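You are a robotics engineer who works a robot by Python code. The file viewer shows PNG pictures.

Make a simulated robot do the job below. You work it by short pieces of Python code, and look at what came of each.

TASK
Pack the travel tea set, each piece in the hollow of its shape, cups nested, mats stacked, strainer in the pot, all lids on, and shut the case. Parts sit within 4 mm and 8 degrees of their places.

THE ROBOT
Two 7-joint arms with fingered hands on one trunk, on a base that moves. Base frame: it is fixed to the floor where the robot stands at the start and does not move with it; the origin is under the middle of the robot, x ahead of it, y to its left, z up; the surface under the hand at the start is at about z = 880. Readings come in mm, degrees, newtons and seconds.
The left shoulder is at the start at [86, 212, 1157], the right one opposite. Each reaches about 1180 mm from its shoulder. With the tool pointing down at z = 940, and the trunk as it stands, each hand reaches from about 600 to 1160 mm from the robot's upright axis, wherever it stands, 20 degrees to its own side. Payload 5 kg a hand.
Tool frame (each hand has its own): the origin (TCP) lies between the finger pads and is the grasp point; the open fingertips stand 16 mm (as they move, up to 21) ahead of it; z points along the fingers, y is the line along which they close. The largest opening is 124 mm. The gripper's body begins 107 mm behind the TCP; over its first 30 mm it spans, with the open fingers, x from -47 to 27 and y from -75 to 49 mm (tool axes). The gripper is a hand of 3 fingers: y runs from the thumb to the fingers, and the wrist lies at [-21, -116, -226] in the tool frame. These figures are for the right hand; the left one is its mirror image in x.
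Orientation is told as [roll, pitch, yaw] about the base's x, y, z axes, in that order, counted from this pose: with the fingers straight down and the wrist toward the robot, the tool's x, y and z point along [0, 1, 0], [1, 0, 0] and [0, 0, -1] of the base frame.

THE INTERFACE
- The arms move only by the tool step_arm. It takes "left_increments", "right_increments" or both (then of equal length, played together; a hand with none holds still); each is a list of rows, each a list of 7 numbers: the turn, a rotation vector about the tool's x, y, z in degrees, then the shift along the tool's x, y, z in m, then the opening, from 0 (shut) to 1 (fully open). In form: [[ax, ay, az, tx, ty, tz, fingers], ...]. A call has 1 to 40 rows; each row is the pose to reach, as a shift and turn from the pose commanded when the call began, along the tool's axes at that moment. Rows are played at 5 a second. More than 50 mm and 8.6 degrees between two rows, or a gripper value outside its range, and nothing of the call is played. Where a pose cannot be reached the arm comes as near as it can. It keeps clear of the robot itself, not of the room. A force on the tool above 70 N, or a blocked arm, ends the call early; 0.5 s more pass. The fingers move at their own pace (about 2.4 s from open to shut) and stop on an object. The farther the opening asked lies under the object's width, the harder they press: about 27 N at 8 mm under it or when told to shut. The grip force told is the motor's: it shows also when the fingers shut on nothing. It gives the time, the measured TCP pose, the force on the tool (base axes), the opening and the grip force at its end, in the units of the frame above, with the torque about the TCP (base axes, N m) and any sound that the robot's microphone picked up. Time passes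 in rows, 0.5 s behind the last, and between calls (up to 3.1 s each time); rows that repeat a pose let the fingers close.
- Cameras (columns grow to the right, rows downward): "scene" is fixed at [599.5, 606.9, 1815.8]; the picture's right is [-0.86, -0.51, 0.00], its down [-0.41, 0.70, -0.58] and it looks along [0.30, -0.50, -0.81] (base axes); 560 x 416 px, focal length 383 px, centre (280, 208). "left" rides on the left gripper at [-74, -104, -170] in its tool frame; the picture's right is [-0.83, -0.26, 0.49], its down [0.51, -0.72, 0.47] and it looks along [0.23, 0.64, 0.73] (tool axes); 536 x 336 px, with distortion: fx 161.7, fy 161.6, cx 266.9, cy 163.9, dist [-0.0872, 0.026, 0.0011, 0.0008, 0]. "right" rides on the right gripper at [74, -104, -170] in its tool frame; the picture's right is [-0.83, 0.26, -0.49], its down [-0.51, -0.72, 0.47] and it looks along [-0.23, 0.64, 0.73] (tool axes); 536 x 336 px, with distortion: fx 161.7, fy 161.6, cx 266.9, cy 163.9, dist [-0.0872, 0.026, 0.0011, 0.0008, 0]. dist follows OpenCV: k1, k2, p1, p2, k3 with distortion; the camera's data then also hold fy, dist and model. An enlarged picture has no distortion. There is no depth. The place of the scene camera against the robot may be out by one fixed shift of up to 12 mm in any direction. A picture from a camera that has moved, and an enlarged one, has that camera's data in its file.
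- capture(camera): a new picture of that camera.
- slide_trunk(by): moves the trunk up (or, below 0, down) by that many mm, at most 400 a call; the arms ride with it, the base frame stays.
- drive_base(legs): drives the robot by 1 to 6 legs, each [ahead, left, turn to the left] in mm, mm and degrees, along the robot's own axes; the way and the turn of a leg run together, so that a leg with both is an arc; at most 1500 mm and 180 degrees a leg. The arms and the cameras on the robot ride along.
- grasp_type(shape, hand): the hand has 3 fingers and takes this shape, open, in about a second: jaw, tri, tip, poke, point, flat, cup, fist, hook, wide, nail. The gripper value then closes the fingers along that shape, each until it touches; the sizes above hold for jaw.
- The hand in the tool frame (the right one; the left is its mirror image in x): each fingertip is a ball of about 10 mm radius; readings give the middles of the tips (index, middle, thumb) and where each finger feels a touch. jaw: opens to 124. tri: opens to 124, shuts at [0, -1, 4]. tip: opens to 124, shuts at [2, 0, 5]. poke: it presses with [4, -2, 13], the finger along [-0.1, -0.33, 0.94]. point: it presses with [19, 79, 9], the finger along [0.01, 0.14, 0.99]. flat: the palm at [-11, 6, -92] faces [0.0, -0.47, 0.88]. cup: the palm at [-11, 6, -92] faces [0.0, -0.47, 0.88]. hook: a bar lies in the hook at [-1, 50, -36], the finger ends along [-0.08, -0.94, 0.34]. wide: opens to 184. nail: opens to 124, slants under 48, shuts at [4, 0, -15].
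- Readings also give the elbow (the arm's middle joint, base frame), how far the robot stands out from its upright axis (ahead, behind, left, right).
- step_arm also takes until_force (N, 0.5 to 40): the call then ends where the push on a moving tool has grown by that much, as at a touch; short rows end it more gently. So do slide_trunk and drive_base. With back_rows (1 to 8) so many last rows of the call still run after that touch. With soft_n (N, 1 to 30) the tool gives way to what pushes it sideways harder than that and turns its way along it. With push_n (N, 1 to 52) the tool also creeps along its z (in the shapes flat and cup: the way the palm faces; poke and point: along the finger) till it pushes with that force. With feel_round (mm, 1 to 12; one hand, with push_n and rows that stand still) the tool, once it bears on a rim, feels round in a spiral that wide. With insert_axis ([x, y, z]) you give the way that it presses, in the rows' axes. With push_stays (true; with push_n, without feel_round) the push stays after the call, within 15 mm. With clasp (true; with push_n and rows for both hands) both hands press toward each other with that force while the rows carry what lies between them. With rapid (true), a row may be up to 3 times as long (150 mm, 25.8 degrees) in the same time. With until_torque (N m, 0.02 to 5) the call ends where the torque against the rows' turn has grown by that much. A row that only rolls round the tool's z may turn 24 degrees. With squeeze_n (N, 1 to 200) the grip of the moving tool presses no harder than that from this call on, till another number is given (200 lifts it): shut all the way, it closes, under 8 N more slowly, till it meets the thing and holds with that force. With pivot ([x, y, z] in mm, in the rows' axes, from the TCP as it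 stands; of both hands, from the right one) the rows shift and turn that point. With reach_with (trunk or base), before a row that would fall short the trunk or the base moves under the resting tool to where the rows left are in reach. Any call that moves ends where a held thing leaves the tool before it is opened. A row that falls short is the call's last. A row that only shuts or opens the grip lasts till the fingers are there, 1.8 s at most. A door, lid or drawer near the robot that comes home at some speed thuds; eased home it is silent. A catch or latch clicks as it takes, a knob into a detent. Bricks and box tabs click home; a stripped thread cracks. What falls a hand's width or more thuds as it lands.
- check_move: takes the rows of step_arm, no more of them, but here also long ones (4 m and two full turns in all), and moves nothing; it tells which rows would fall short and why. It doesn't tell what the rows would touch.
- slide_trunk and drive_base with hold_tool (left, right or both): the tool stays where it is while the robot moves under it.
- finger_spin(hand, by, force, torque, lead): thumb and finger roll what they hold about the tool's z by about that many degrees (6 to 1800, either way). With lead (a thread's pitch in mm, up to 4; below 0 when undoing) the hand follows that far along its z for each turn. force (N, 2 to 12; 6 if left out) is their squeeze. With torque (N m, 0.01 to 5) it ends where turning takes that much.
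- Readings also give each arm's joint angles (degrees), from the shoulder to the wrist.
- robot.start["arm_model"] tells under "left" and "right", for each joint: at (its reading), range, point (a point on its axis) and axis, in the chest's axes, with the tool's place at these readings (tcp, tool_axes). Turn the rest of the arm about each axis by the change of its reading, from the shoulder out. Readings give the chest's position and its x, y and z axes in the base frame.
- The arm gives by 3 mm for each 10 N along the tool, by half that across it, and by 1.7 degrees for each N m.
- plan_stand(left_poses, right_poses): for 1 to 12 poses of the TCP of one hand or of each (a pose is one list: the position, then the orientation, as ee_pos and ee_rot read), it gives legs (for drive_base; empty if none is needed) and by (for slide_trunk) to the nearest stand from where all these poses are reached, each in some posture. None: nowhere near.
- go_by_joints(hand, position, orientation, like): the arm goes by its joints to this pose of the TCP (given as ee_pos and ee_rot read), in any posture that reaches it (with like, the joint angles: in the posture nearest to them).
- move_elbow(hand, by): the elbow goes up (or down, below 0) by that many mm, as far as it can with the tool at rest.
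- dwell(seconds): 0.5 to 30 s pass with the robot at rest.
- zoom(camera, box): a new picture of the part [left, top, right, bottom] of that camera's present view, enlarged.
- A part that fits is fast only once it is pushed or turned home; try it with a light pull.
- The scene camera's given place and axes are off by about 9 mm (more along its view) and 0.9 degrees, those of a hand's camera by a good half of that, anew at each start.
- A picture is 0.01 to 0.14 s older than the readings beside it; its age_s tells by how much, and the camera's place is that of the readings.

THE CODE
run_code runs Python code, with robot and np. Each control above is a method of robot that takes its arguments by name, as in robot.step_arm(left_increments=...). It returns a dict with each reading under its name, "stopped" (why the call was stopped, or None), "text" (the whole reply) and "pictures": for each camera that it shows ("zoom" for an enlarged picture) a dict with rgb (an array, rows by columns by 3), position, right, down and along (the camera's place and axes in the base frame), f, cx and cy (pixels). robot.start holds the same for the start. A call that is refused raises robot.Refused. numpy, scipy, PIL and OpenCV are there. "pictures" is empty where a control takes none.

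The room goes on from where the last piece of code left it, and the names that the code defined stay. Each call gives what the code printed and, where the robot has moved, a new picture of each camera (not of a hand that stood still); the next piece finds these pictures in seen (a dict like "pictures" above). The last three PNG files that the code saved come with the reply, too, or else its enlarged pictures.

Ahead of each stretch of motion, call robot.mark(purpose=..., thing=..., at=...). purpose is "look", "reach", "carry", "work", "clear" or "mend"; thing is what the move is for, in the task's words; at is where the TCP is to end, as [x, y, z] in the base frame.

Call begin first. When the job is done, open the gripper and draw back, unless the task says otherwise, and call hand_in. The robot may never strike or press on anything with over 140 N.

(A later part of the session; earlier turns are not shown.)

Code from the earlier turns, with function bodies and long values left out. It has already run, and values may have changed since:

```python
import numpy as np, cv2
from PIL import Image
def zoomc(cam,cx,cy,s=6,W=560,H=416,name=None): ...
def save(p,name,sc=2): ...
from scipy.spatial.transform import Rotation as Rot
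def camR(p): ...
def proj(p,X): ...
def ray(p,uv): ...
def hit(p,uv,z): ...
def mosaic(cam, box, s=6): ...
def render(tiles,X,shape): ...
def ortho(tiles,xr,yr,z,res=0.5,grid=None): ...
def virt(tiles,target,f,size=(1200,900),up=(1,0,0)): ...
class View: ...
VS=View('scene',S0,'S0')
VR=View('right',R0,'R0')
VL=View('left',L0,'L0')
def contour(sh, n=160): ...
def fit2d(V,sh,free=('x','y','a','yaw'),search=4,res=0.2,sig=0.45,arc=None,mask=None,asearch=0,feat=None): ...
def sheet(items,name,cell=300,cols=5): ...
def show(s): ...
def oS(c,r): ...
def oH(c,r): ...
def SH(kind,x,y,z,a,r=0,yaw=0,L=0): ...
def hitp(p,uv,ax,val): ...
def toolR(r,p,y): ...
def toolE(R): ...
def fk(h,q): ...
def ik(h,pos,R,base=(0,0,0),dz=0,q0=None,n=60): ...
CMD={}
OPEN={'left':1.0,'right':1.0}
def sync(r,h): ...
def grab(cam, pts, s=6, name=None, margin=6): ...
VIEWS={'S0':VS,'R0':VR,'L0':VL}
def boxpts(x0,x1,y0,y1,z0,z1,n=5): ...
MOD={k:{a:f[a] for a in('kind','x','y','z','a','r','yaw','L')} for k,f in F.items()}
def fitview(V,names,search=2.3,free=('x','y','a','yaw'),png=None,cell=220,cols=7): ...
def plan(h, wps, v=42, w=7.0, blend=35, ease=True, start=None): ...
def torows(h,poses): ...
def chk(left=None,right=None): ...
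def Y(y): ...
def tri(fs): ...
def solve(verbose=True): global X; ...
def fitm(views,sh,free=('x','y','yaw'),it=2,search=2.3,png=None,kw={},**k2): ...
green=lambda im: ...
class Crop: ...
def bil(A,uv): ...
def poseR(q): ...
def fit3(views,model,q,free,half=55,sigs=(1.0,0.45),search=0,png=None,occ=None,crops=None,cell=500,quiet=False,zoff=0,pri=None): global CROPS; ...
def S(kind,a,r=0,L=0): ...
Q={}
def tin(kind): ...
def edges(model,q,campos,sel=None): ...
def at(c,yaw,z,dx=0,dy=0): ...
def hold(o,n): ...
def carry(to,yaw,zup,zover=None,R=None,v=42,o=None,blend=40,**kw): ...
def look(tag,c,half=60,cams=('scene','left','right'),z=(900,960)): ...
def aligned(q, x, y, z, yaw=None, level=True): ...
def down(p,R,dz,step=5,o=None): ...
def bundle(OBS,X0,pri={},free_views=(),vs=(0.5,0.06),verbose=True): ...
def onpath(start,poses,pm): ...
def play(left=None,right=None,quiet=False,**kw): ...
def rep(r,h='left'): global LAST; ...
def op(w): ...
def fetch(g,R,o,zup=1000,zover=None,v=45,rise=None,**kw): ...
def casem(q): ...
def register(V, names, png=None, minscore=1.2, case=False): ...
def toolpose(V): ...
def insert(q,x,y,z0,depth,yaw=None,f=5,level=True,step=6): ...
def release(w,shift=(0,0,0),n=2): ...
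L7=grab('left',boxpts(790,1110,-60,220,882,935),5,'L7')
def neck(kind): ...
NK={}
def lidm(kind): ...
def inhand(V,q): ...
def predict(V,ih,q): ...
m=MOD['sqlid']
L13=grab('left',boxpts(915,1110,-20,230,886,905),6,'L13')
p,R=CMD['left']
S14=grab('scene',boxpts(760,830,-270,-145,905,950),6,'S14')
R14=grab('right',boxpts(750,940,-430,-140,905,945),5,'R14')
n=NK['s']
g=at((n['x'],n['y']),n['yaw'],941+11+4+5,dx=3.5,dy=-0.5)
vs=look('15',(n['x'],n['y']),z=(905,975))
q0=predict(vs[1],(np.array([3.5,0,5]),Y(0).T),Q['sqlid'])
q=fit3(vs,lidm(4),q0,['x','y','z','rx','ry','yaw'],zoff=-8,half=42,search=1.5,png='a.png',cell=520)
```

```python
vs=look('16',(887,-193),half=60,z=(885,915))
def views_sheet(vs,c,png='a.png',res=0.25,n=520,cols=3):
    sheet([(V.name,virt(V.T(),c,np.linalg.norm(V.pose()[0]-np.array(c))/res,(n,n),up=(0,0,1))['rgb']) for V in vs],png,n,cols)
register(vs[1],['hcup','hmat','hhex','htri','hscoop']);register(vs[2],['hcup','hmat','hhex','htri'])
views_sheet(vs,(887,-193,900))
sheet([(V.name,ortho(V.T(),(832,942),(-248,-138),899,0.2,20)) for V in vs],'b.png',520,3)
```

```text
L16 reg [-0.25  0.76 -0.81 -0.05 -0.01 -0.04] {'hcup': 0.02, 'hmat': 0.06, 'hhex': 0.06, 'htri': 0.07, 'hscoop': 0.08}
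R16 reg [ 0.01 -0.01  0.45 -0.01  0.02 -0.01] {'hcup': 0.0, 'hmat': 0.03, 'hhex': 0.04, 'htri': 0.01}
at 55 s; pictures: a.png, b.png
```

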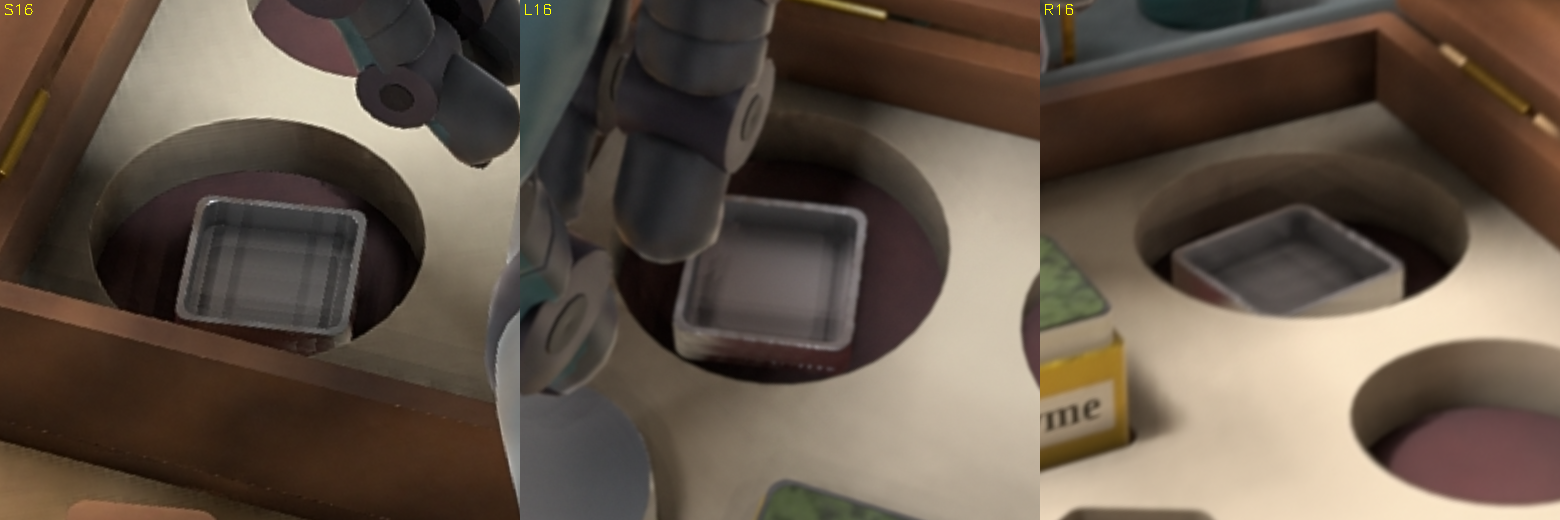

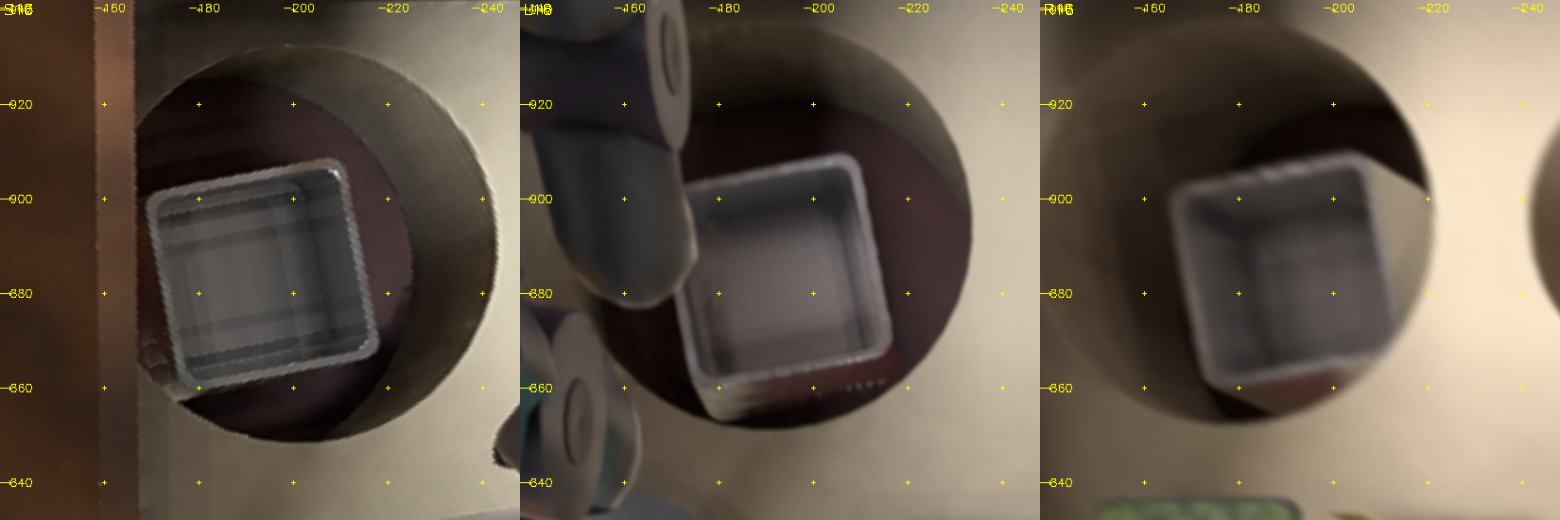

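```python
def rimm(q): return [('top',S(4,q['a'],4.8),0),('top',S(4,q['a']-q['w'],3),0)]
UL=fit3(vs,rimm,dict(x=884.5,y=-192,z=900,yaw=11,a=22,w=2),['x','y','z','yaw','a','w'],half=40,png='b.png',search=1.5,sigs=(0.5,0.35))
robot.mark(purpose='mend',thing='the square lid',at=[887,-208,950])
r=robot.grasp_type(shape='nail',hand='left');OPEN['left']=1.0;rep(r)
g=np.array([888,-211,965.])
r=play(plan('left',[(g,Y(-79),op(58))]))
vs=look('17',(887,-205),half=65,z=(890,1000))
register(vs[2],['hcup','hmat','hhex','htri'])
views_sheet(vs,(887,-211,975),res=0.3)
```

```text
fit {'x': 883.67, 'y': -192.29, 'z': 900.24, 'yaw': 10.89, 'a': 21.73, 'w': 2.18} scores [1.68 1.35 1.28]
t 55.8 stopped: None
  ee_pos [813.3, -184.6, 997.4];  ee_rot [0.1, -0.1, -1.0];  ft_force [-0.4, 1.2, 0.2];  wrist_torque [0.0, -0.03, 0.01];  gripper_width 111.5;  grasp_force 0.0;  fingertips [[-0.5, 68.9, 4.4], [13.1, -3.4, -56.6], [-0.3, -68.7, 3.5]];  touch None;  joint angles [113.5, 24.7, -71.9, 114.8, 50.5, -101.7, 77.9];  elbow [650.5, 263.3, 1097.6];
  cmd [ 813.4 -181.4  997.4] [ 0.  -0.1 -1. ] meas-cmd [-0.1 -3.2  0. ]
t 59.0 stopped: None
  ee_pos [887.9, -212.8, 964.8];  ee_rot [0.2, 0.1, -79.0];  ft_force [0.7, 0.1, -0.5];  wrist_torque [-0.02, 0.01, -0.01];  gripper_width 59.6;  grasp_force 0.1;  fingertips [[-1.5, 38.7, -5.8], [13.0, -4.0, -57.4], [-0.9, -39.8, -6.0]];  touch None;  joint angles [109.2, 23.9, -66.5, 89.1, 88.2, -72.2, -18.4];  elbow [650.7, 256.3, 1067.1];
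  cmd [ 888. -211.  965.] [  0.   0. -79.] meas-cmd [-0.1 -1.8 -0.2]
R17 reg [ 0.02  0.09  0.46 -0.02  0.02 -0.01] {'hcup': 0.0, 'hmat': 0.02, 'hhex': 0.04, 'htri': 0.02}
at 59 s; pictures: scene, left, b.png, a.png
```

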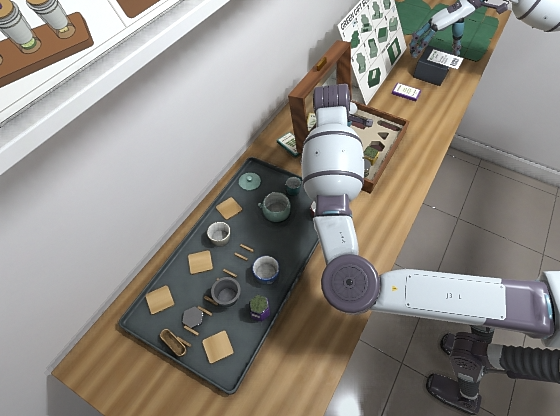

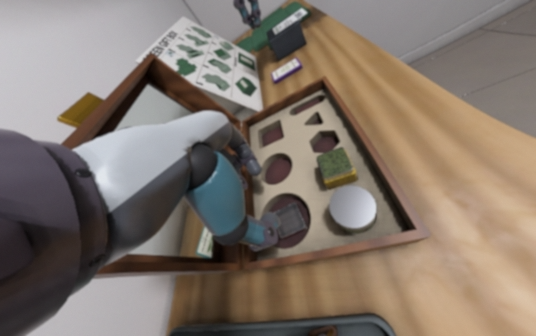

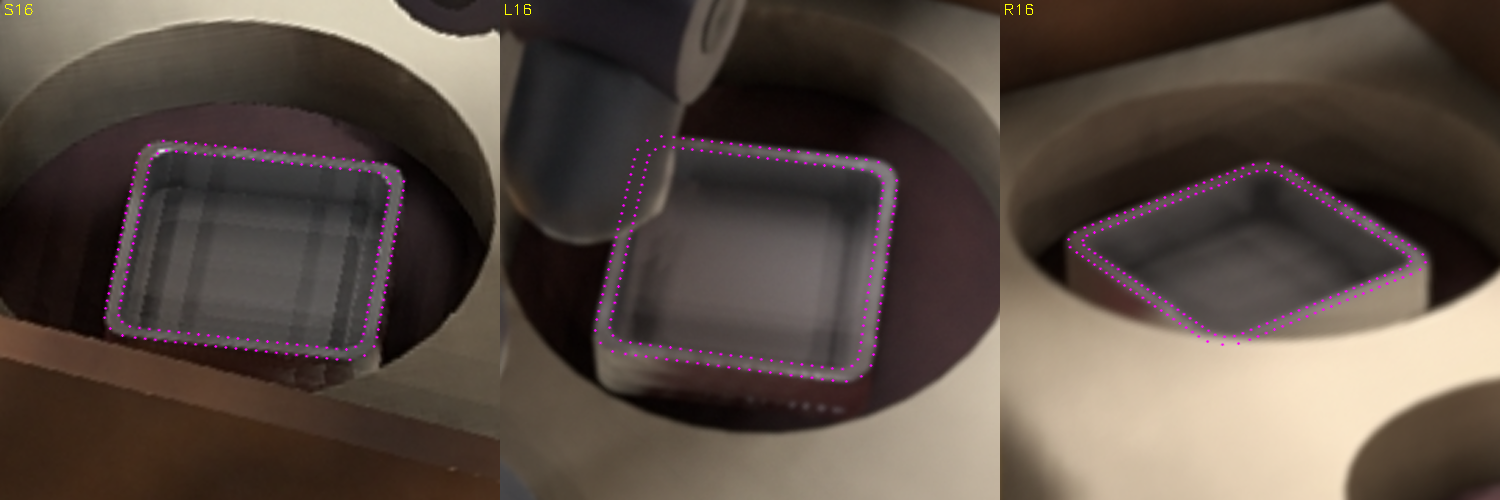

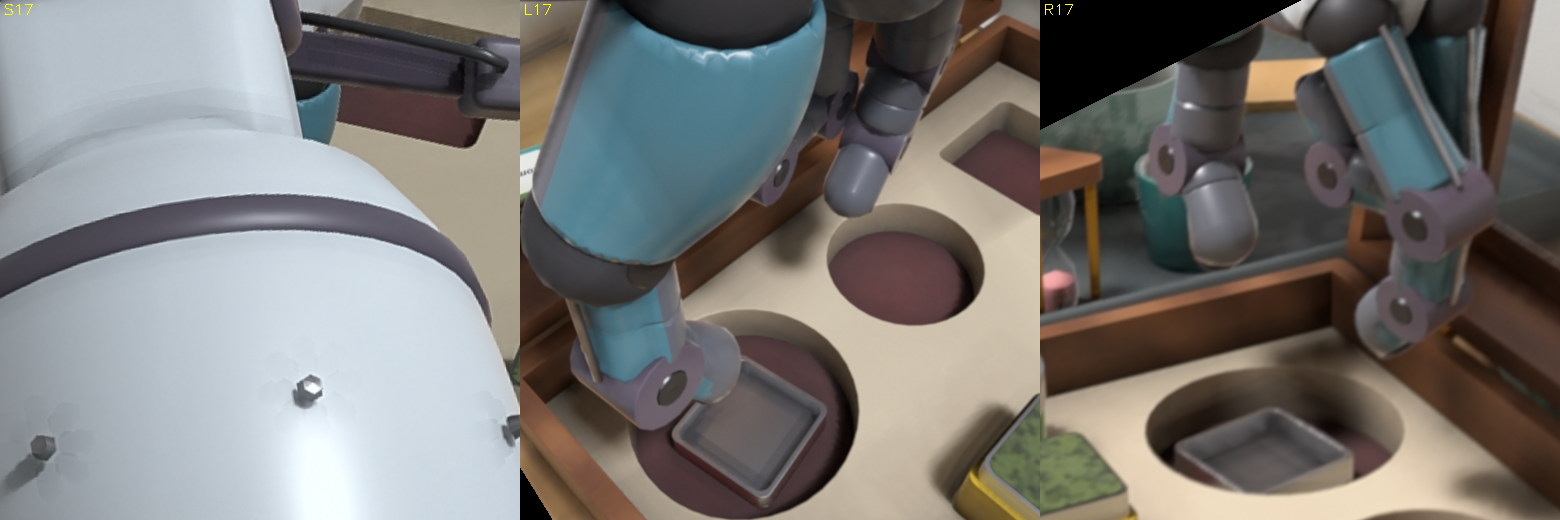

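```python
register(vs[1],['hcup','hmat','hhex','htri','hscoop'])
pt,Rt=toolpose(vs[1]);print(pt,toolE(Rt))
c=pt+Rt@[0,0,-15]
PV=[virt(V.T(),c,np.linalg.norm(V.pose()[0]-c)/0.16,(760,760),up=(0,0,1)) for V in vs[1:]]
ims=[]
for p_ in PV:
    im=p_['rgb'].copy()
    for t_ in r['left_fingertips']:
        u=proj(p_,pt+Rt@np.array(t_))[0];cv2.circle(im,(int(u[0]),int(u[1])),3,(255,255,0),-1);cv2.circle(im,(int(u[0]),int(u[1])),int(10*p_['f']/np.linalg.norm(pt+Rt@np.array(t_)-p_['position'])),(255,255,0),1)
    ims.append(im)
Image.fromarray(np.hstack(ims)).save('a.png')
```

```text
L17 reg [-0.45 -0.12  0.73 -0.05 -0.04 -0.03] {'hcup': 0.05, 'hmat': 0.04, 'hhex': 0.08, 'htri': 0.02, 'hscoop': 0.12}
[ 888.62 -212.63  965.73] [  0.47   0.11 -79.03]
at 59 s; pictures: a.png
```

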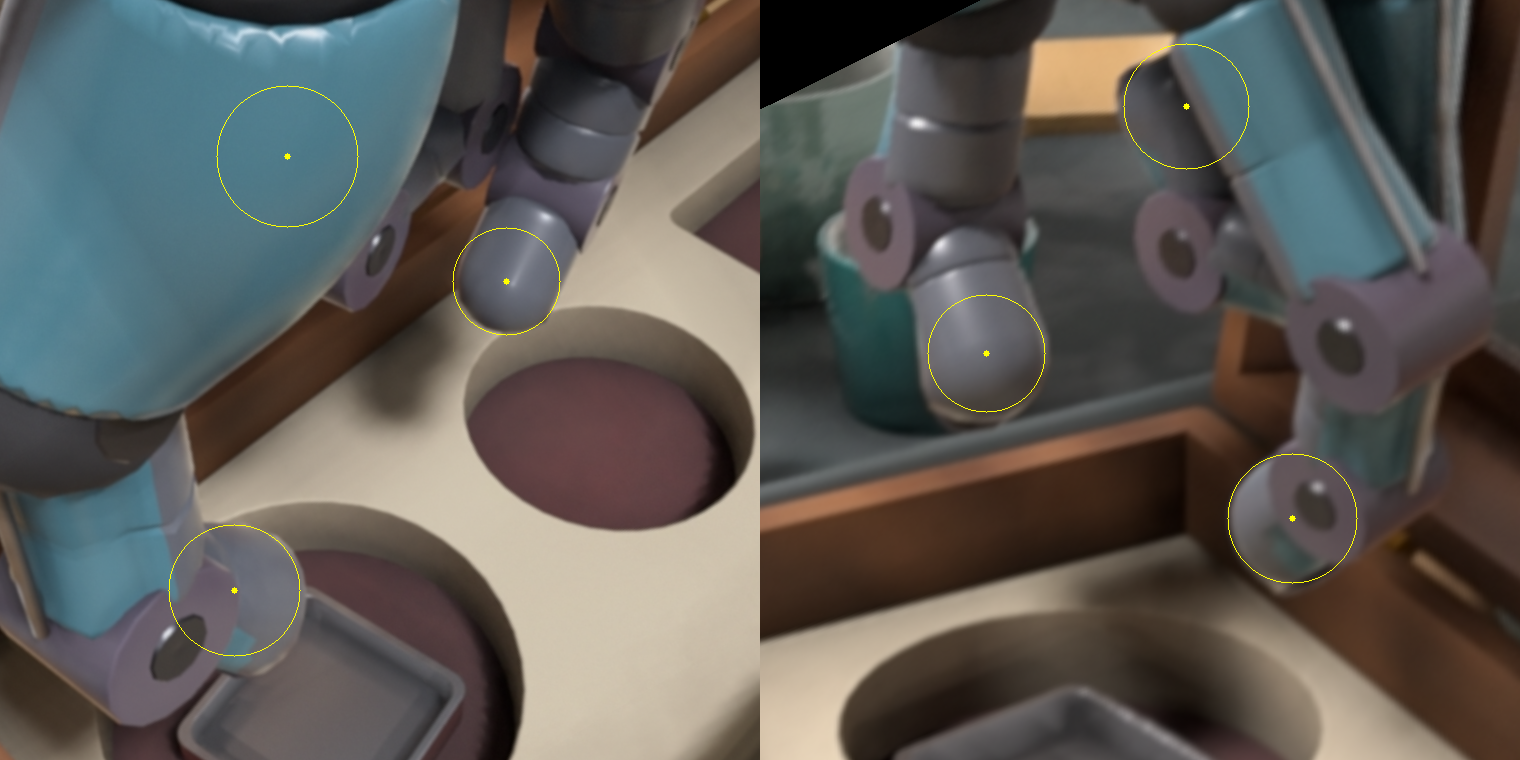

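```python
def triuv(ps,uvs):
    A=np.zeros((3,3));b=np.zeros(3)
    for p_,uv in zip(ps,uvs):
        d=ray(p_,uv)[0];Qm=np.eye(3)-np.outer(d,d);A+=Qm;b+=Qm@p_['position']
    return np.linalg.solve(A,b)
def onplane(p_,uv,x,pt,Rt):
    d=Rt.T@ray(p_,uv)[0];o=Rt.T@(p_['position']-pt);return o+d*(x-o[0])/d[0]
print('thumb hub',Rt.T@(triuv(PV,[(178,647),(117,222)])-pt))
print('middle hub',Rt.T@(triuv(PV,[(380,250),(416,255)])-pt))
print('index hub',onplane(PV[1],(555,505),-13,pt,Rt),'index pip',onplane(PV[1],(580,345),-15,pt,Rt))
print('thumb nail',onplane(PV[1],(215,430),-1,pt,Rt),onplane(PV[0],(272,668),-1,pt,Rt),'index nail',onplane(PV[0],(505,335),-1.5,pt,Rt),onplane(PV[1],(515,590),-1.5,pt,Rt))
# jaw shape, seen from the side with the square tin in hand
def sideview(V,pt,Rt,x=0,ys=(-75,85),zs=(-80,30),res=0.2):
    yy=np.arange(ys[0],ys[1],res);zz=np.arange(zs[0],zs[1],res);YY,ZZ=np.meshgrid(yy,zz)
    im=render(V.T(),pt+np.c_[np.full(YY.size,x),YY.ravel(),ZZ.ravel()]@Rt.T,YY.shape).copy()
    for y in range(int(np.ceil(ys[0]/10)*10),ys[1],10):
        for z in range(zs[0],zs[1],10): cv2.drawMarker(im,(int((y-ys[0])/res),int((z-zs[0])/res)),(255,255,0),cv2.MARKER_CROSS,5,1)
        cv2.putText(im,str(y),(int((y-ys[0])/res)-10,im.shape[0]-4),0,.4,(255,255,0),1)
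    for z in range(zs[0],zs[1],10): cv2.putText(im,str(z),(2,int((z-zs[0])/res)+4),0,.4,(255,255,0),1)
    return im
p15,R15=toolpose(VIEWS['L16'])
Image.fromarray(np.hstack([sideview(VIEWS['R15'],p15,R15,-4),sideview(VIEWS['R12'],*toolpose(VIEWS['L12']),-4)])).save('a.png')
Image.fromarray(np.hstack([sideview(vs[1],pt,Rt,-4),sideview(vs[2],pt,Rt,-4)])).save('b.png')
```

```text
thumb hub [ -9.03 -58.8  -26.22]
middle hub [  3.52   5.06 -37.54]
index hub [-13.    56.44 -18.69] index pip [-15.    63.34 -47.4 ]
thumb nail [ -1.   -43.54   9.58] [ -1.   -33.81  27.7 ] index nail [-1.5  40.97 10.59] [-1.5  34.84  8.22]
at 59 s; pictures: a.png, b.png
```

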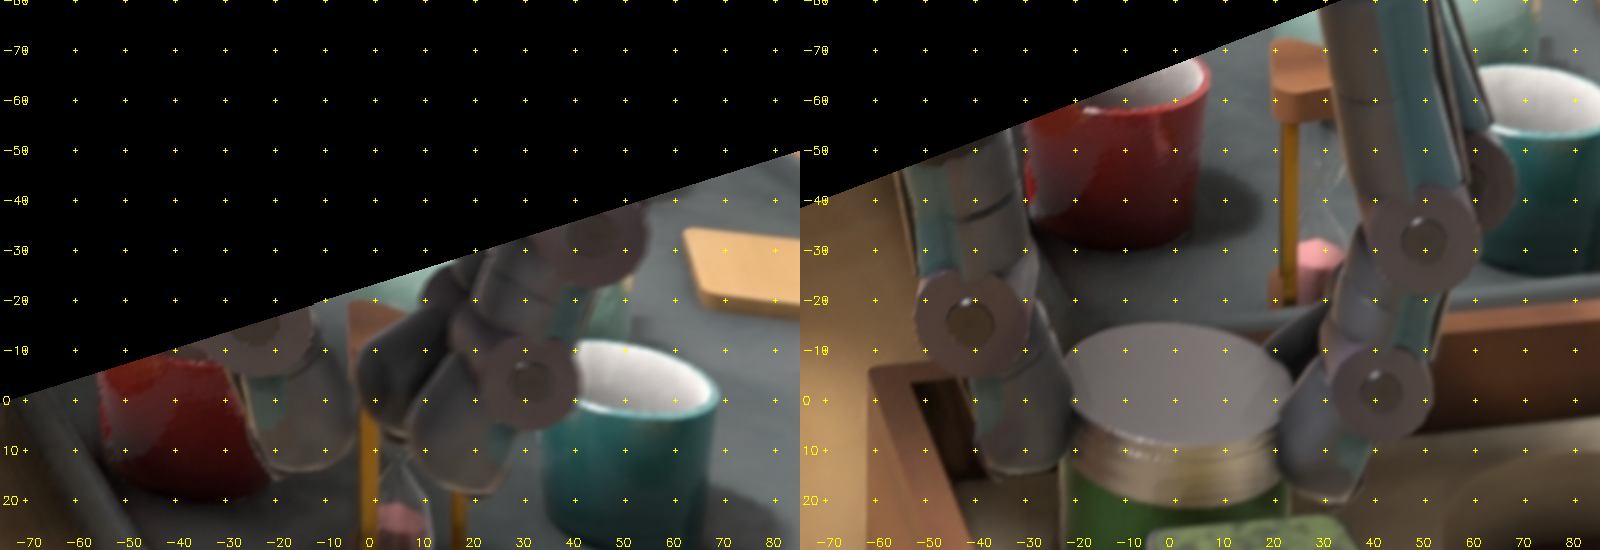

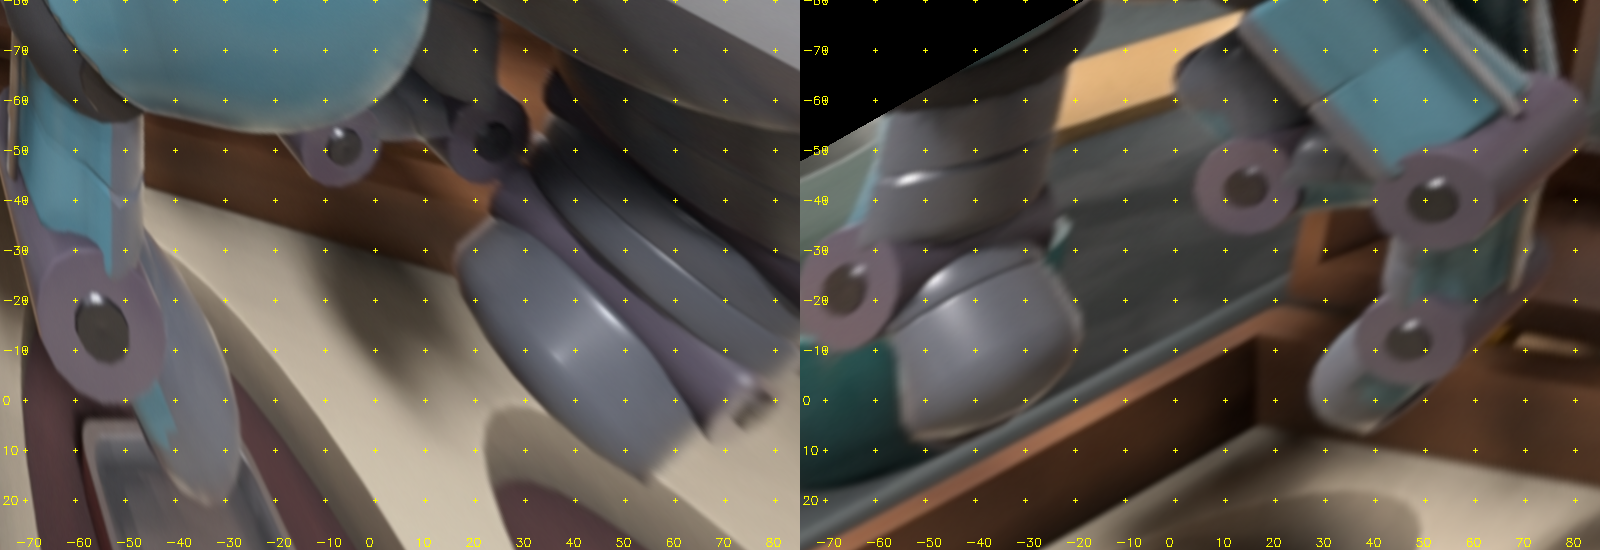

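```python
r=robot.grasp_type(shape='poke',hand='left');OPEN['left']=1.0;rep(r)
vs=look('18',(887,-205),half=65,z=(890,1000),cams=('left','right'))
register(vs[0],['hcup','hmat','hhex','htri','hscoop']);register(vs[1],['hcup','hmat','hhex','htri'])
pt,Rt=toolpose(vs[0]);print(pt,toolE(Rt))
views_sheet(vs,(887,-211,975),res=0.25,n=700)
```

```text
t 60.6 stopped: None
  ee_pos [888.8, -214.3, 964.5];  ee_rot [0.2, 0.1, -79.0];  ft_force [-0.1, -0.3, -0.3];  wrist_torque [0.01, -0.02, -0.03];  gripper_width 0.1;  grasp_force 0.1;  fingertips [[-3.7, 6.3, 5.6], [12.8, -4.5, -52.3], [-15.1, -1.0, -44.4]];  touch None;  joint angles [109.2, 23.8, -66.5, 89.0, 88.1, -72.1, -18.4];  elbow [647.6, 257.8, 1066.2];
  cmd [ 888. -211.  965.] [  0.   0. -79.] meas-cmd [ 0.8 -3.3 -0.5]
L18 reg [-1.09  0.02  0.17 -0.01 -0.01  0.01] {'hcup': 0.15, 'hmat': 0.17, 'hhex': 0.05, 'htri': 0.01, 'hscoop': 0.08}
R18 reg [ 0.09  0.06  0.41 -0.02  0.02 -0.01] {'hcup': 0.01, 'hmat': 0.02, 'hhex': 0.03, 'htri': 0.01}
[ 889.35 -212.88  966.33] [  0.54   0.2  -78.92]
at 61 s; pictures: scene, left, a.png
```

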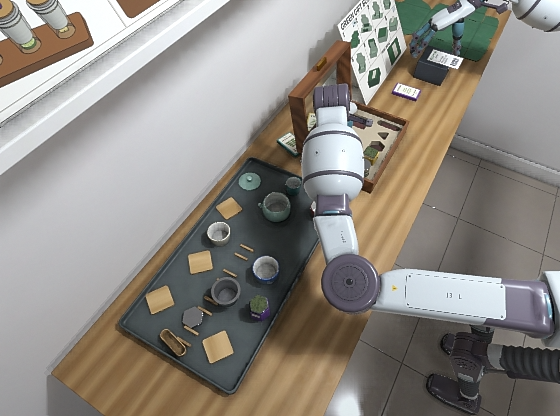

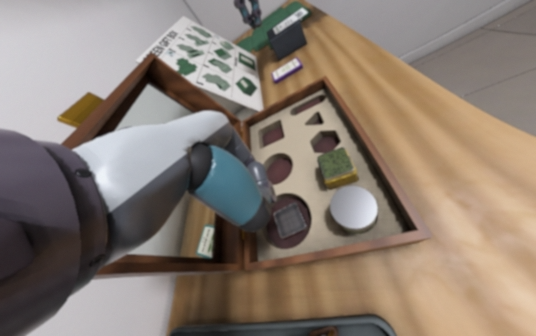

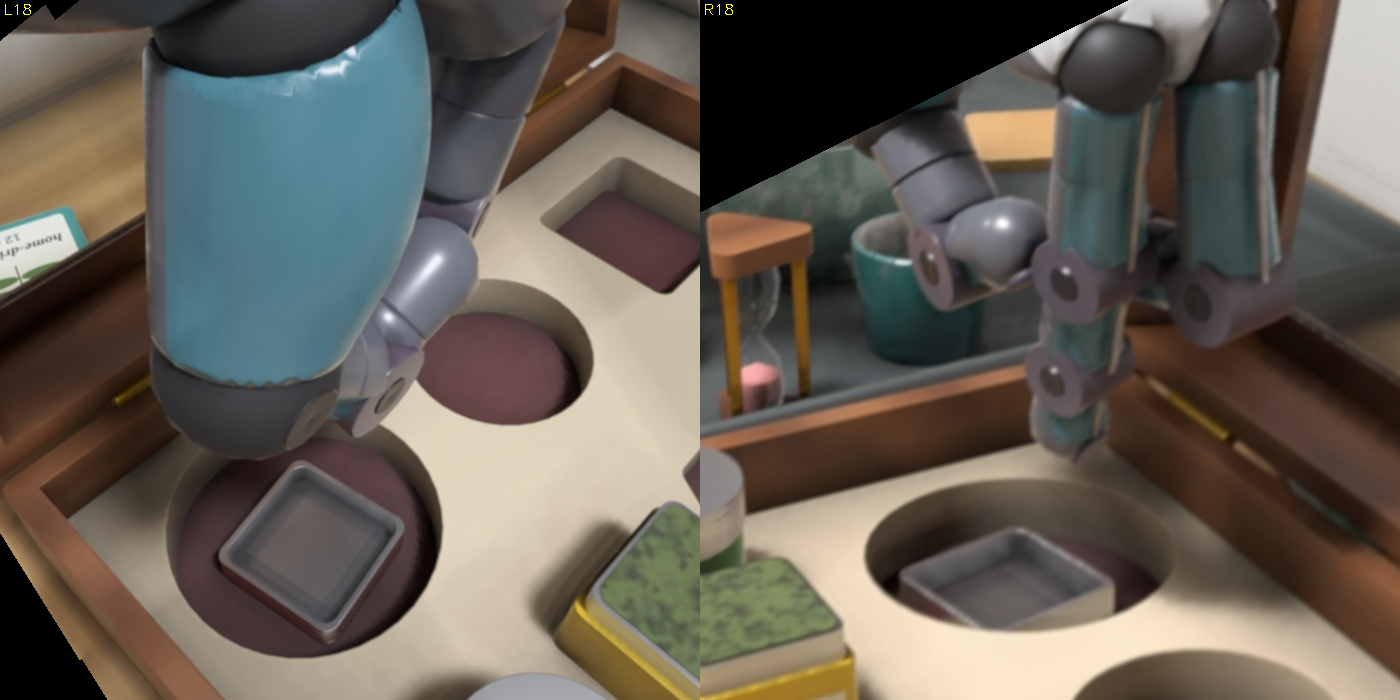

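```python
CMD['left']=(CMD['left'][0]+[0.6,-2.0,0.2],CMD['left'][1])
Rk=Y(-79.1);U=Rk[:,1];Vv=Rk[:,0];HC=np.array([MOD['hpot']['x'],MOD['hpot']['y'],0]);TIP=np.array([-3.7,6.3,5.6])
def ball(u,z,v=-2.0): return HC+U*u+Vv*v+[0,0,z]-Rk@TIP
robot.mark(purpose='mend',thing='the square lid',at=ball(16,898.6).tolist())
rows=plan('left',[(ball(30.2,925),Rk),(ball(30.2,909),Rk)],v=22,blend=10)
r=play(rows)
r=play([(ball(u,z),Rk,1.0) for u,z in[(30.2,905),(30,902),(27.5,901.5),(25,901.3),(25.3,899),(25.3,897),(25.3,895.5)]],until_force=2.5)
```

```text
t 61.8 stopped: None
  ee_pos [895.2, -216.3, 913.8];  ee_rot [0.2, 0.1, -78.9];  ft_force [0.0, 0.5, -0.3];  wrist_torque [0.0, 0.01, 0.01];  gripper_width 0.1;  grasp_force 0.2;  fingertips [[-4.0, 1.6, 4.3], [13.2, -3.6, -56.9], [-7.4, -4.5, -49.6]];  touch None;  joint angles [106.1, 23.7, -68.3, 88.0, 86.2, -69.1, -20.3];  elbow [645.8, 256.7, 1044.9];
  cmd [ 893.66 -216.02  914.6 ] [  0.    0.  -79.1] meas-cmd [ 1.54 -0.28 -0.8 ]
t 63.8 stopped: stopped in row 7 (left hand): the force on the tool changed by as much as was asked; the commanded pose now lies on the row's line, as far along as the tool got
  ee_pos [892.6, -210.4, 903.3];  ee_rot [0.2, 0.1, -78.9];  ft_force [0.0, 0.1, 0.3];  wrist_torque [-0.02, 0.02, 0.03];  gripper_width 0.1;  grasp_force 0.0;  fingertips [[-4.3, 1.5, 4.3], [13.2, -3.6, -56.9], [-7.4, -4.5, -49.6]];  touch None;  joint angles [105.1, 24.2, -68.3, 88.5, 85.8, -68.6, -20.6];  elbow [640.7, 258.3, 1036.6];
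  cmd [ 892.73 -211.21  903.3 ] [  0.    0.  -79.1] meas-cmd [-0.13  0.81  0.  ]
at 64 s; pictures: scene, left
```

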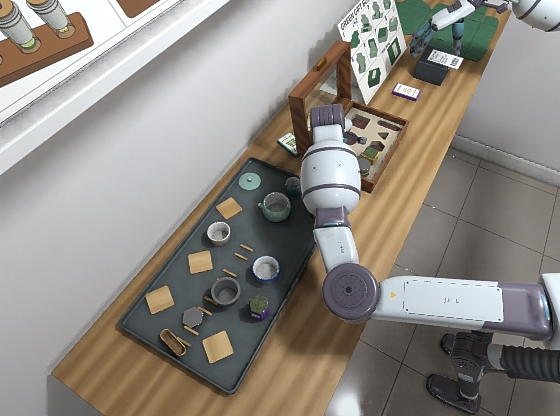

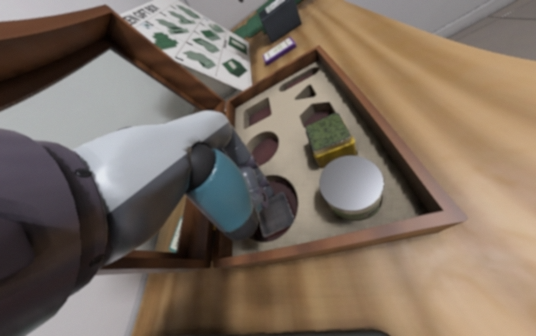

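```python
TIP=np.array(r['left_fingertips'][0])
def lookL(tag,c=(887,-200),cams=('left','right'),half=60,z=(885,950),reg=('hcup','hmat','hhex','htri')):
    vs=look(tag,c,half=half,z=z,cams=cams)
    for V in vs:
        if V.cam!='scene': register(V,list(reg))
    return vs
vs=lookL('19')
pt,Rt=toolpose(vs[0]);print(pt,toolE(Rt),'cmd',CMD['left'][0]);b=pt+Rt@TIP;print('ball u,v,z',(b-HC)@U,(b-HC)@Vv,b[2])
UL2=fit3(vs,rimm,dict(UL,x=UL['x']-1.7,y=UL['y']+9),['x','y','z','yaw','rx','ry'],half=55,png='a.png',search=3,sigs=(0.8,0.4),cell=700)
c=np.array([UL2['x'],UL2['y'],0]);print('lid u,v',(c-HC)@U,(c-HC)@Vv)
```

```text
L19 reg [-1.12  1.07 -0.87 -0.02  0.01  0.04] {'hcup': 0.24, 'hmat': 0.15, 'hhex': 0.06, 'htri': 0.02}
R19 reg [ 0.02  0.06  0.44 -0.02  0.02 -0.  ] {'hcup': 0.01, 'hmat': 0.03, 'hhex': 0.04, 'htri': 0.02}
[ 892.8  -210.86  904.19] [  0.45   0.15 -78.89] cmd [ 892.73 -211.21  903.3 ]
ball u,v,z 20.17303109712569 -2.423265251053731 899.8506307630892
  fit {'x': 881.72, 'y': -181.35, 'z': 899.43, 'yaw': 11.65, 'a': 21.73, 'w': 2.18, 'rx': 0.39, 'ry': -0.75} scores [1.25 1.06]
lid u,v -12.398764880633813 -3.46374659455276
at 64 s; pictures: a.png
```

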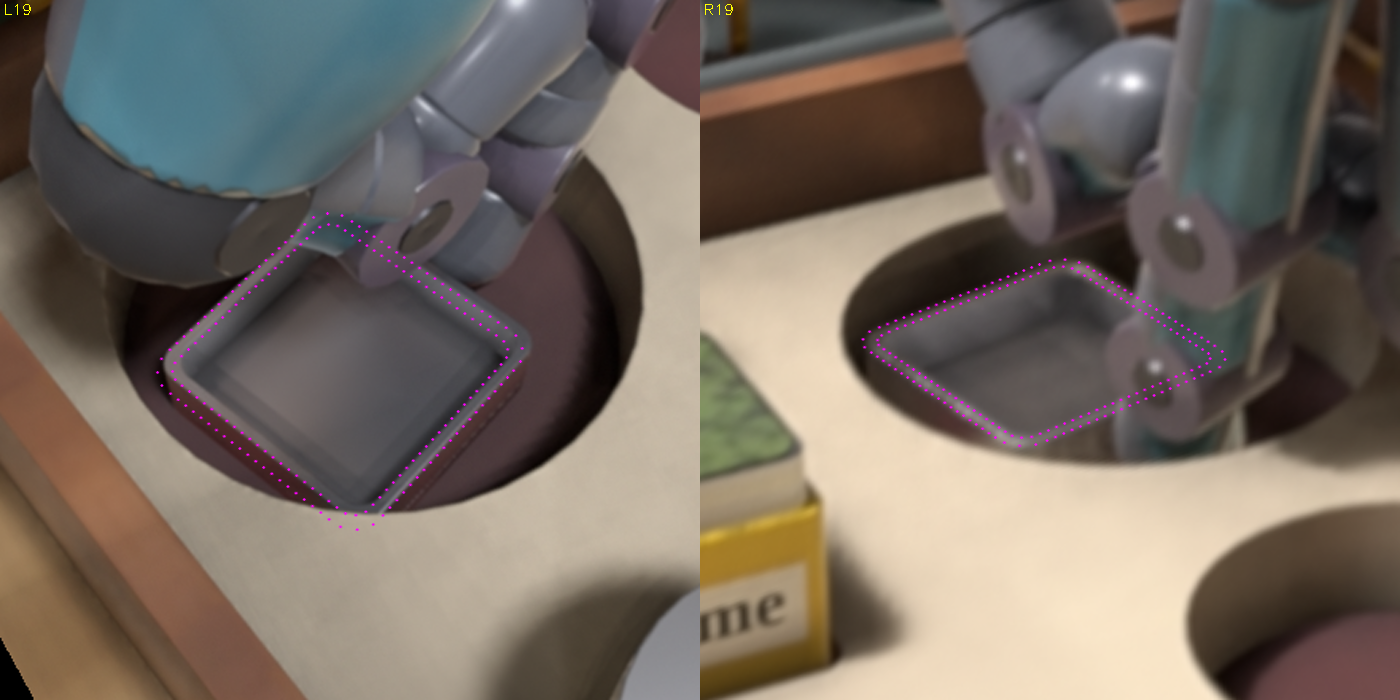

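```python
p,R=CMD['left'];p=p-[0,0,0.6]
r=play([(p-U*d+Vv*min(d,4)*0.25,R,1.0) for d in np.arange(1.5,10.6,1.5)],until_force=3.5)
vs=lookL('20')
pt,Rt=toolpose(vs[0]);TIP=np.array(r['left_fingertips'][0]);b=pt+Rt@TIP;print(pt,'ball u,v,z',(b-HC)@U,(b-HC)@Vv,b[2])
UL2=fit3(vs,rimm,dict(UL,x=HC[0]-15*U[0]-1*Vv[0],y=HC[1]-15*U[1]-1*Vv[1]),['x','y','z','yaw','rx','ry'],half=55,png='a.png',search=3,sigs=(0.8,0.4),cell=700)
c=np.array([UL2['x'],UL2['y'],0]);print('lid u,v',(c-HC)@U,(c-HC)@Vv)
```

```text
t 65.6 stopped: stopped in row 6 (left hand): the force on the tool changed by as much as was asked; the commanded pose now lies on the row's line, as far along as the tool got
  ee_pos [892.8, -206.1, 903.5];  ee_rot [0.2, 0.1, -78.9];  ft_force [1.2, -1.9, 0.0];  wrist_torque [0.03, 0.01, 0.01];  gripper_width 0.1;  grasp_force 0.0;  fingertips [[-4.6, 2.5, 3.7], [13.2, -3.6, -56.9], [-7.4, -4.5, -49.6]];  touch [[-5.8, -5.9, 4.5], None, None];  joint angles [105.0, 24.8, -68.0, 88.8, 85.9, -68.7, -20.9];  elbow [640.1, 260.7, 1039.6];
  cmd [ 892.77 -206.11  902.7 ] [  0.    0.  -79.1] meas-cmd [0.03 0.01 0.8 ]
L20 reg [-1.65  1.47 -0.01 -0.01 -0.01  0.03] {'hcup': 0.15, 'hmat': 0.16, 'hhex': 0.06, 'htri': 0.09}
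R20 reg [ 0.04  0.04  0.44 -0.02  0.02 -0.01] {'hcup': 0.01, 'hmat': 0.03, 'hhex': 0.04, 'htri': 0.02}
[ 892.95 -205.    904.3 ] ball u,v,z 15.445854238477393 -1.47474729467624 900.5516929353648
  fit {'x': 882.34, 'y': -177.85, 'z': 899.4, 'yaw': 14.0, 'a': 21.73, 'w': 2.18, 'rx': 0.4, 'ry': -1.14} scores [1.19 1.03]
lid u,v -15.719026676638068 -2.2006534981431125
at 66 s; pictures: scene, left, a.png
```

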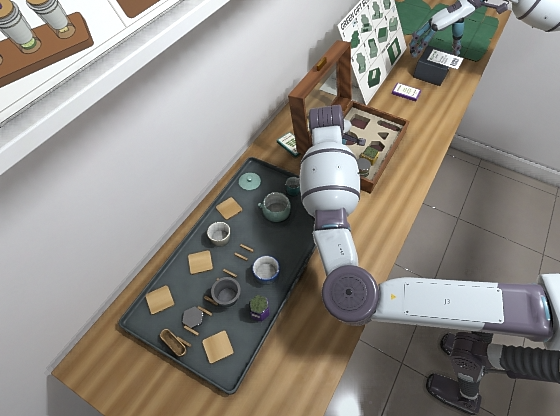

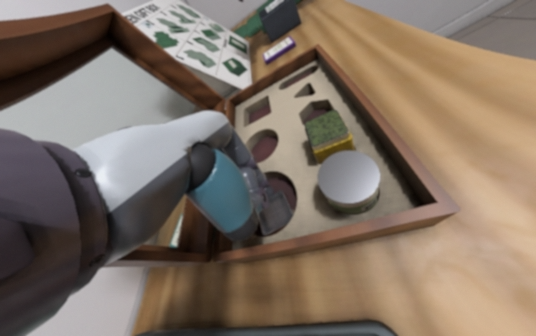

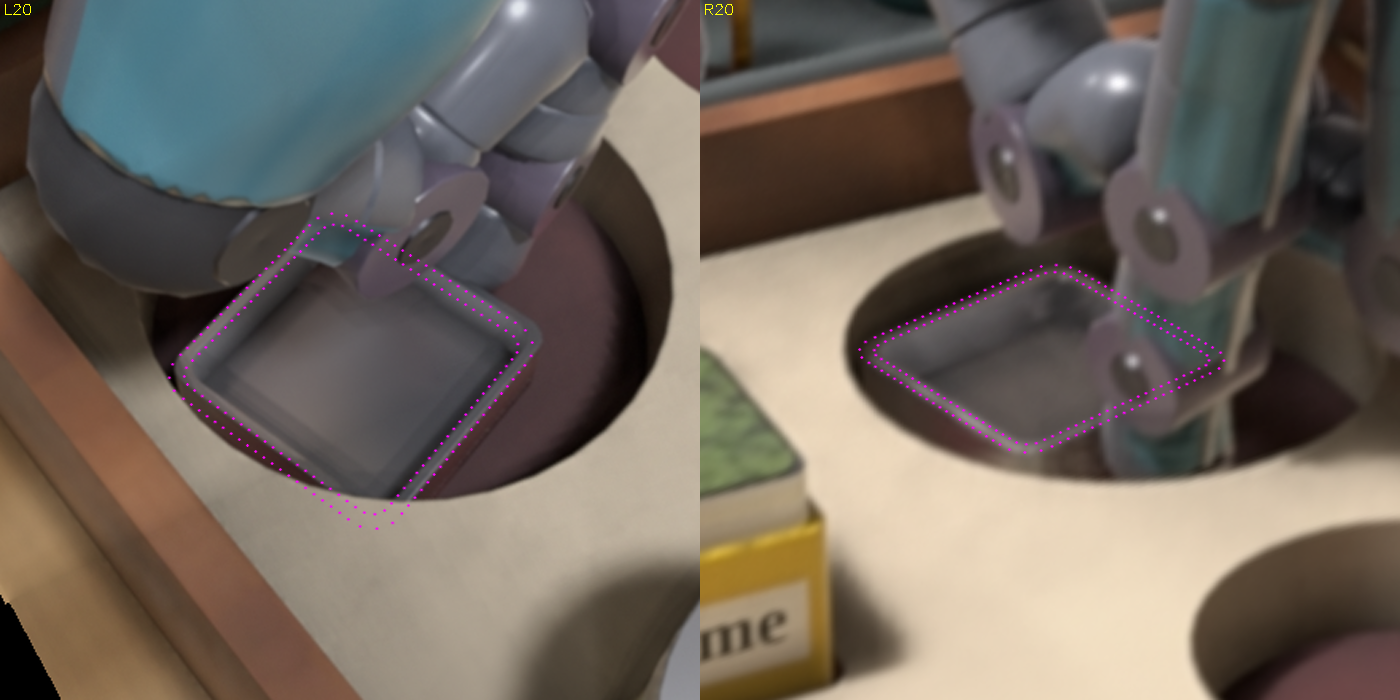

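```python
Ll,Hl,rb=43.6,11.8,8.7
rimP,_=contour(SH(4,0,0,0,21.8,4.8),200)
def Bs(th):
    # distance of the lid's far bottom edge from the hollow's middle, along the push
    d=21.8-rimP[:,0];t=rimP[:,1];s=Hl*np.sin(th)-d*np.cos(th);z=Hl*np.cos(th)+d*np.sin(th);k=z<20
    return np.min(np.sqrt(41.1**2-t[k]**2)-s[k])
def ballpath(th,h0=12):
    e1=np.array([-np.cos(th),np.sin(th)]);e2=np.array([np.sin(th),np.cos(th)]);B=np.array([Bs(th),0])
    th1=(h0-1)/rb
    if th<th1: return B+(Ll+rb)*e1+(h0-rb*th)*e2,e1
    n1=np.array([-np.cos(th1),np.sin(th1)]);return B+Ll*e1+1*e2+rb*n1,n1
Ua=Y(-77.5)[:,1];P0=CMD['left'][0].copy();C0=ballpath(0)[0]
def tcp_th(deg,pre=0.9):
    c,nn=ballpath(np.radians(deg));d=c-C0-pre*nn;return P0-Ua*d[0]+[0,0,d[1]]
for d in(0,15,30,45,60,75,90): print(d,ballpath(np.radians(d))[0],Bs(np.radians(d)))
r=play([(tcp_th(d),Rk,1.0) for d in(0,3,8,14,20,26,32,38,43,45)],until_force=9)
vs=lookL('21')
views_sheet(vs,(882,-178,910),res=0.16,n=700)
```

```text
0 [-15.43  12.  ] 36.873933944870245
15 [-14.2   22.93] 33.79946125043521
30 [-10.68  32.6 ] 30.893692864868967
45 [-5.02 40.64] 28.310686661784615
60 [ 2.51 46.74] 26.158505968285205
75 [11.49 50.67] 24.43702075261902
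90 [21.42 51.89] 23.042072269025557
t 68.1 stopped: None
  ee_pos [890.9, -195.9, 931.4];  ee_rot [0.2, 0.0, -79.0];  ft_force [0.0, -3.8, 2.5];  wrist_torque [-0.02, 0.02, 0.02];  gripper_width 0.1;  grasp_force 0.0;  fingertips [[-5.3, -0.2, 4.0], [13.2, -3.6, -56.9], [-7.9, -5.6, -49.7]];  touch [[-5.1, -5.5, 9.3], None, None];  joint angles [106.3, 25.8, -66.6, 89.8, 87.2, -70.7, -20.5];  elbow [634.0, 272.4, 1050.0];
  cmd [ 890.38 -195.32  930.7 ] [  0.    0.  -79.1] meas-cmd [ 0.52 -0.58  0.7 ]
L21 reg [-1.24  1.4  -0.7  -0.02  0.    0.03] {'hcup': 0.21, 'hmat': 0.12, 'hhex': 0.06, 'htri': 0.06}
R21 reg [ 0.06  0.09  0.44 -0.02  0.02 -0.01] {'hcup': 0.01, 'hmat': 0.03, 'hhex': 0.03, 'htri': 0.01}
at 68 s; pictures: scene, left, a.png
```

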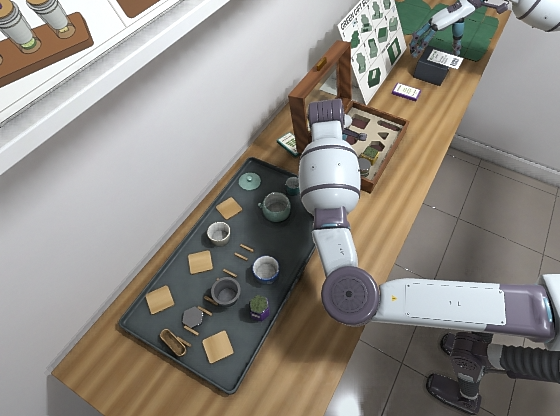

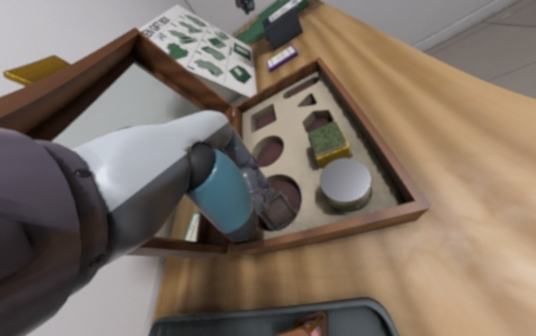

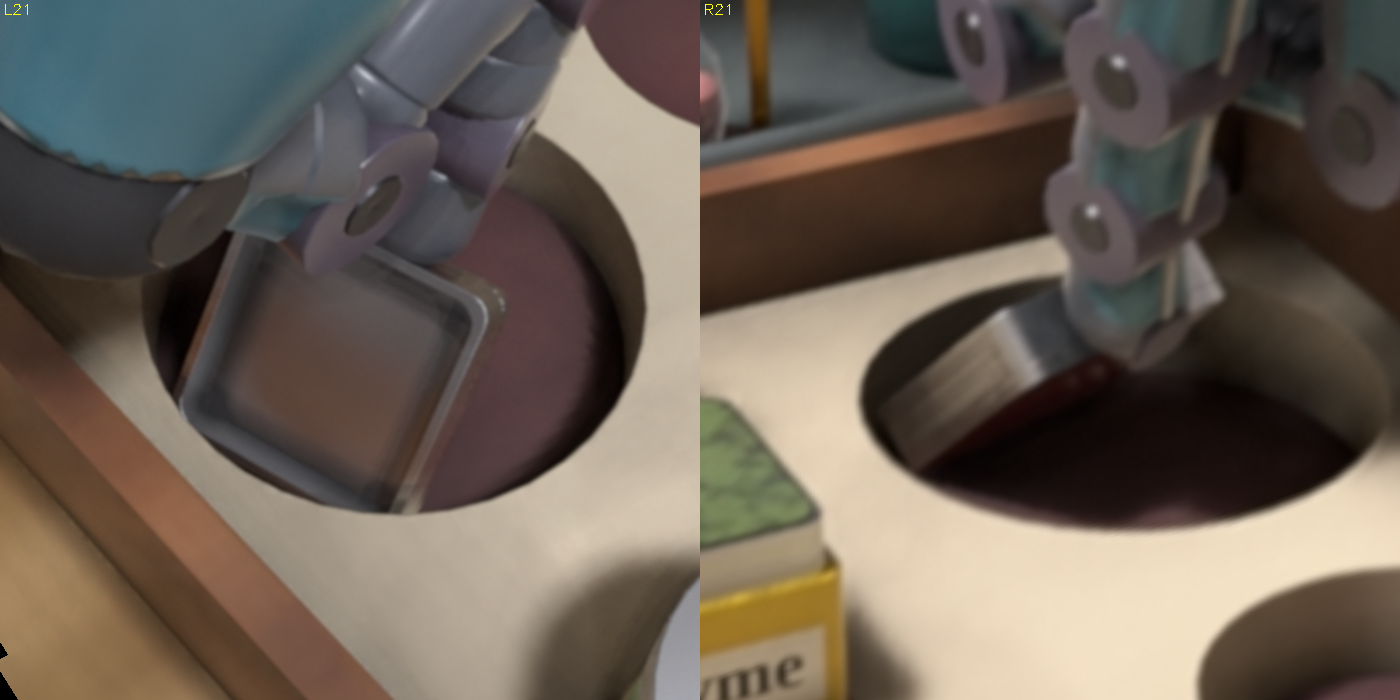

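```python
r=play([(tcp_th(d,0.6),Rk,1.0) for d in(49,55,61,67,73,79,84,87,88)],until_force=9)
vs=lookL('22')
def poseR(q):
    R=Rot.from_euler('xyz',[q.get('rx',0),q.get('ry',0),0],degrees=True).as_matrix()@Rot.from_euler('z',q.get('yaw',0),degrees=True).as_matrix()
    return R@q['R0'] if 'R0' in q else R
_edges=edges
def edges(model,q,campos,sel=None):
    c=poseR(q).T@(campos-np.array([q['x'],q['y'],q['z']]))
    def m2(q):
        out=[]
        for e in model(q):
            if e[0] in('up','dn'): e=('top' if (c[2]>e[2])==(e[0]=='up') else 'front',)+e[1:]
            out.append(e)
        return out
    return _edges(m2,q,campos,sel)
def lidany(q): return [('up',S(4,21.6,4.8),0),('dn',S(4,21.8,4.8),-11.5),('sil',S(4,21.9,4.8),[(21.9,-11),(21.9,-1)],8)]
Rst=np.array([[1,0,0],[0,0,-1],[0,1,0.]])  # lid's top faces -y
c=HC-Ua*23+[0,0,888.2+21.8]
q0=dict(x=c[0],y=c[1],z=c[2],yaw=12.5,rx=0,ry=0,R0=Rst)
import builtins
def fit3q(*a,**k):
    q=fit3(*a,quiet=True,**k);print('  fit',{k:round(float(v),2) for k,v in q.items() if k!='R0'});return q
ST=fit3q(vs,lidany,q0,['x','y','z','yaw','rx','ry'],half=50,png='a.png',search=3,cell=700,sigs=(1.2,0.8,0.45))
print('top normal',poseR(ST)[:,2])
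```

```text
t 70.2 stopped: None
  ee_pos [884.4, -170.9, 943.1];  ee_rot [0.2, 0.1, -78.9];  ft_force [0.8, -0.5, 3.3];  wrist_torque [-0.04, 0.04, -0.01];  gripper_width 0.1;  grasp_force 0.0;  fingertips [[-4.4, -1.8, 3.4], [13.2, -3.6, -56.9], [-7.8, -4.1, -49.8]];  touch [[-4.7, -1.2, 11.2], None, None];  joint angles [106.2, 28.3, -65.4, 92.0, 88.3, -71.9, -20.7];  elbow [632.0, 290.8, 1049.3];
  cmd [ 885.05 -171.28  942.03] [  0.    0.  -79.1] meas-cmd [-0.65  0.38  1.07]
L22 reg [-1.09 -0.25  0.78  0.01 -0.03  0.08] {'hcup': 0.13, 'hmat': 0.05, 'hhex': 0.09, 'htri': 0.02}
R22 reg [ 0.01  0.05  0.37 -0.02  0.02 -0.  ] {'hcup': 0.02, 'hmat': 0.03, 'hhex': 0.04, 'htri': 0.02}
  fit {'x': 880.65, 'y': -171.59, 'z': 910.13, 'yaw': 15.94, 'rx': -7.4, 'ry': 3.21}
top normal [ 0.28 -0.95  0.11]
at 70 s; pictures: scene, left, a.png
```

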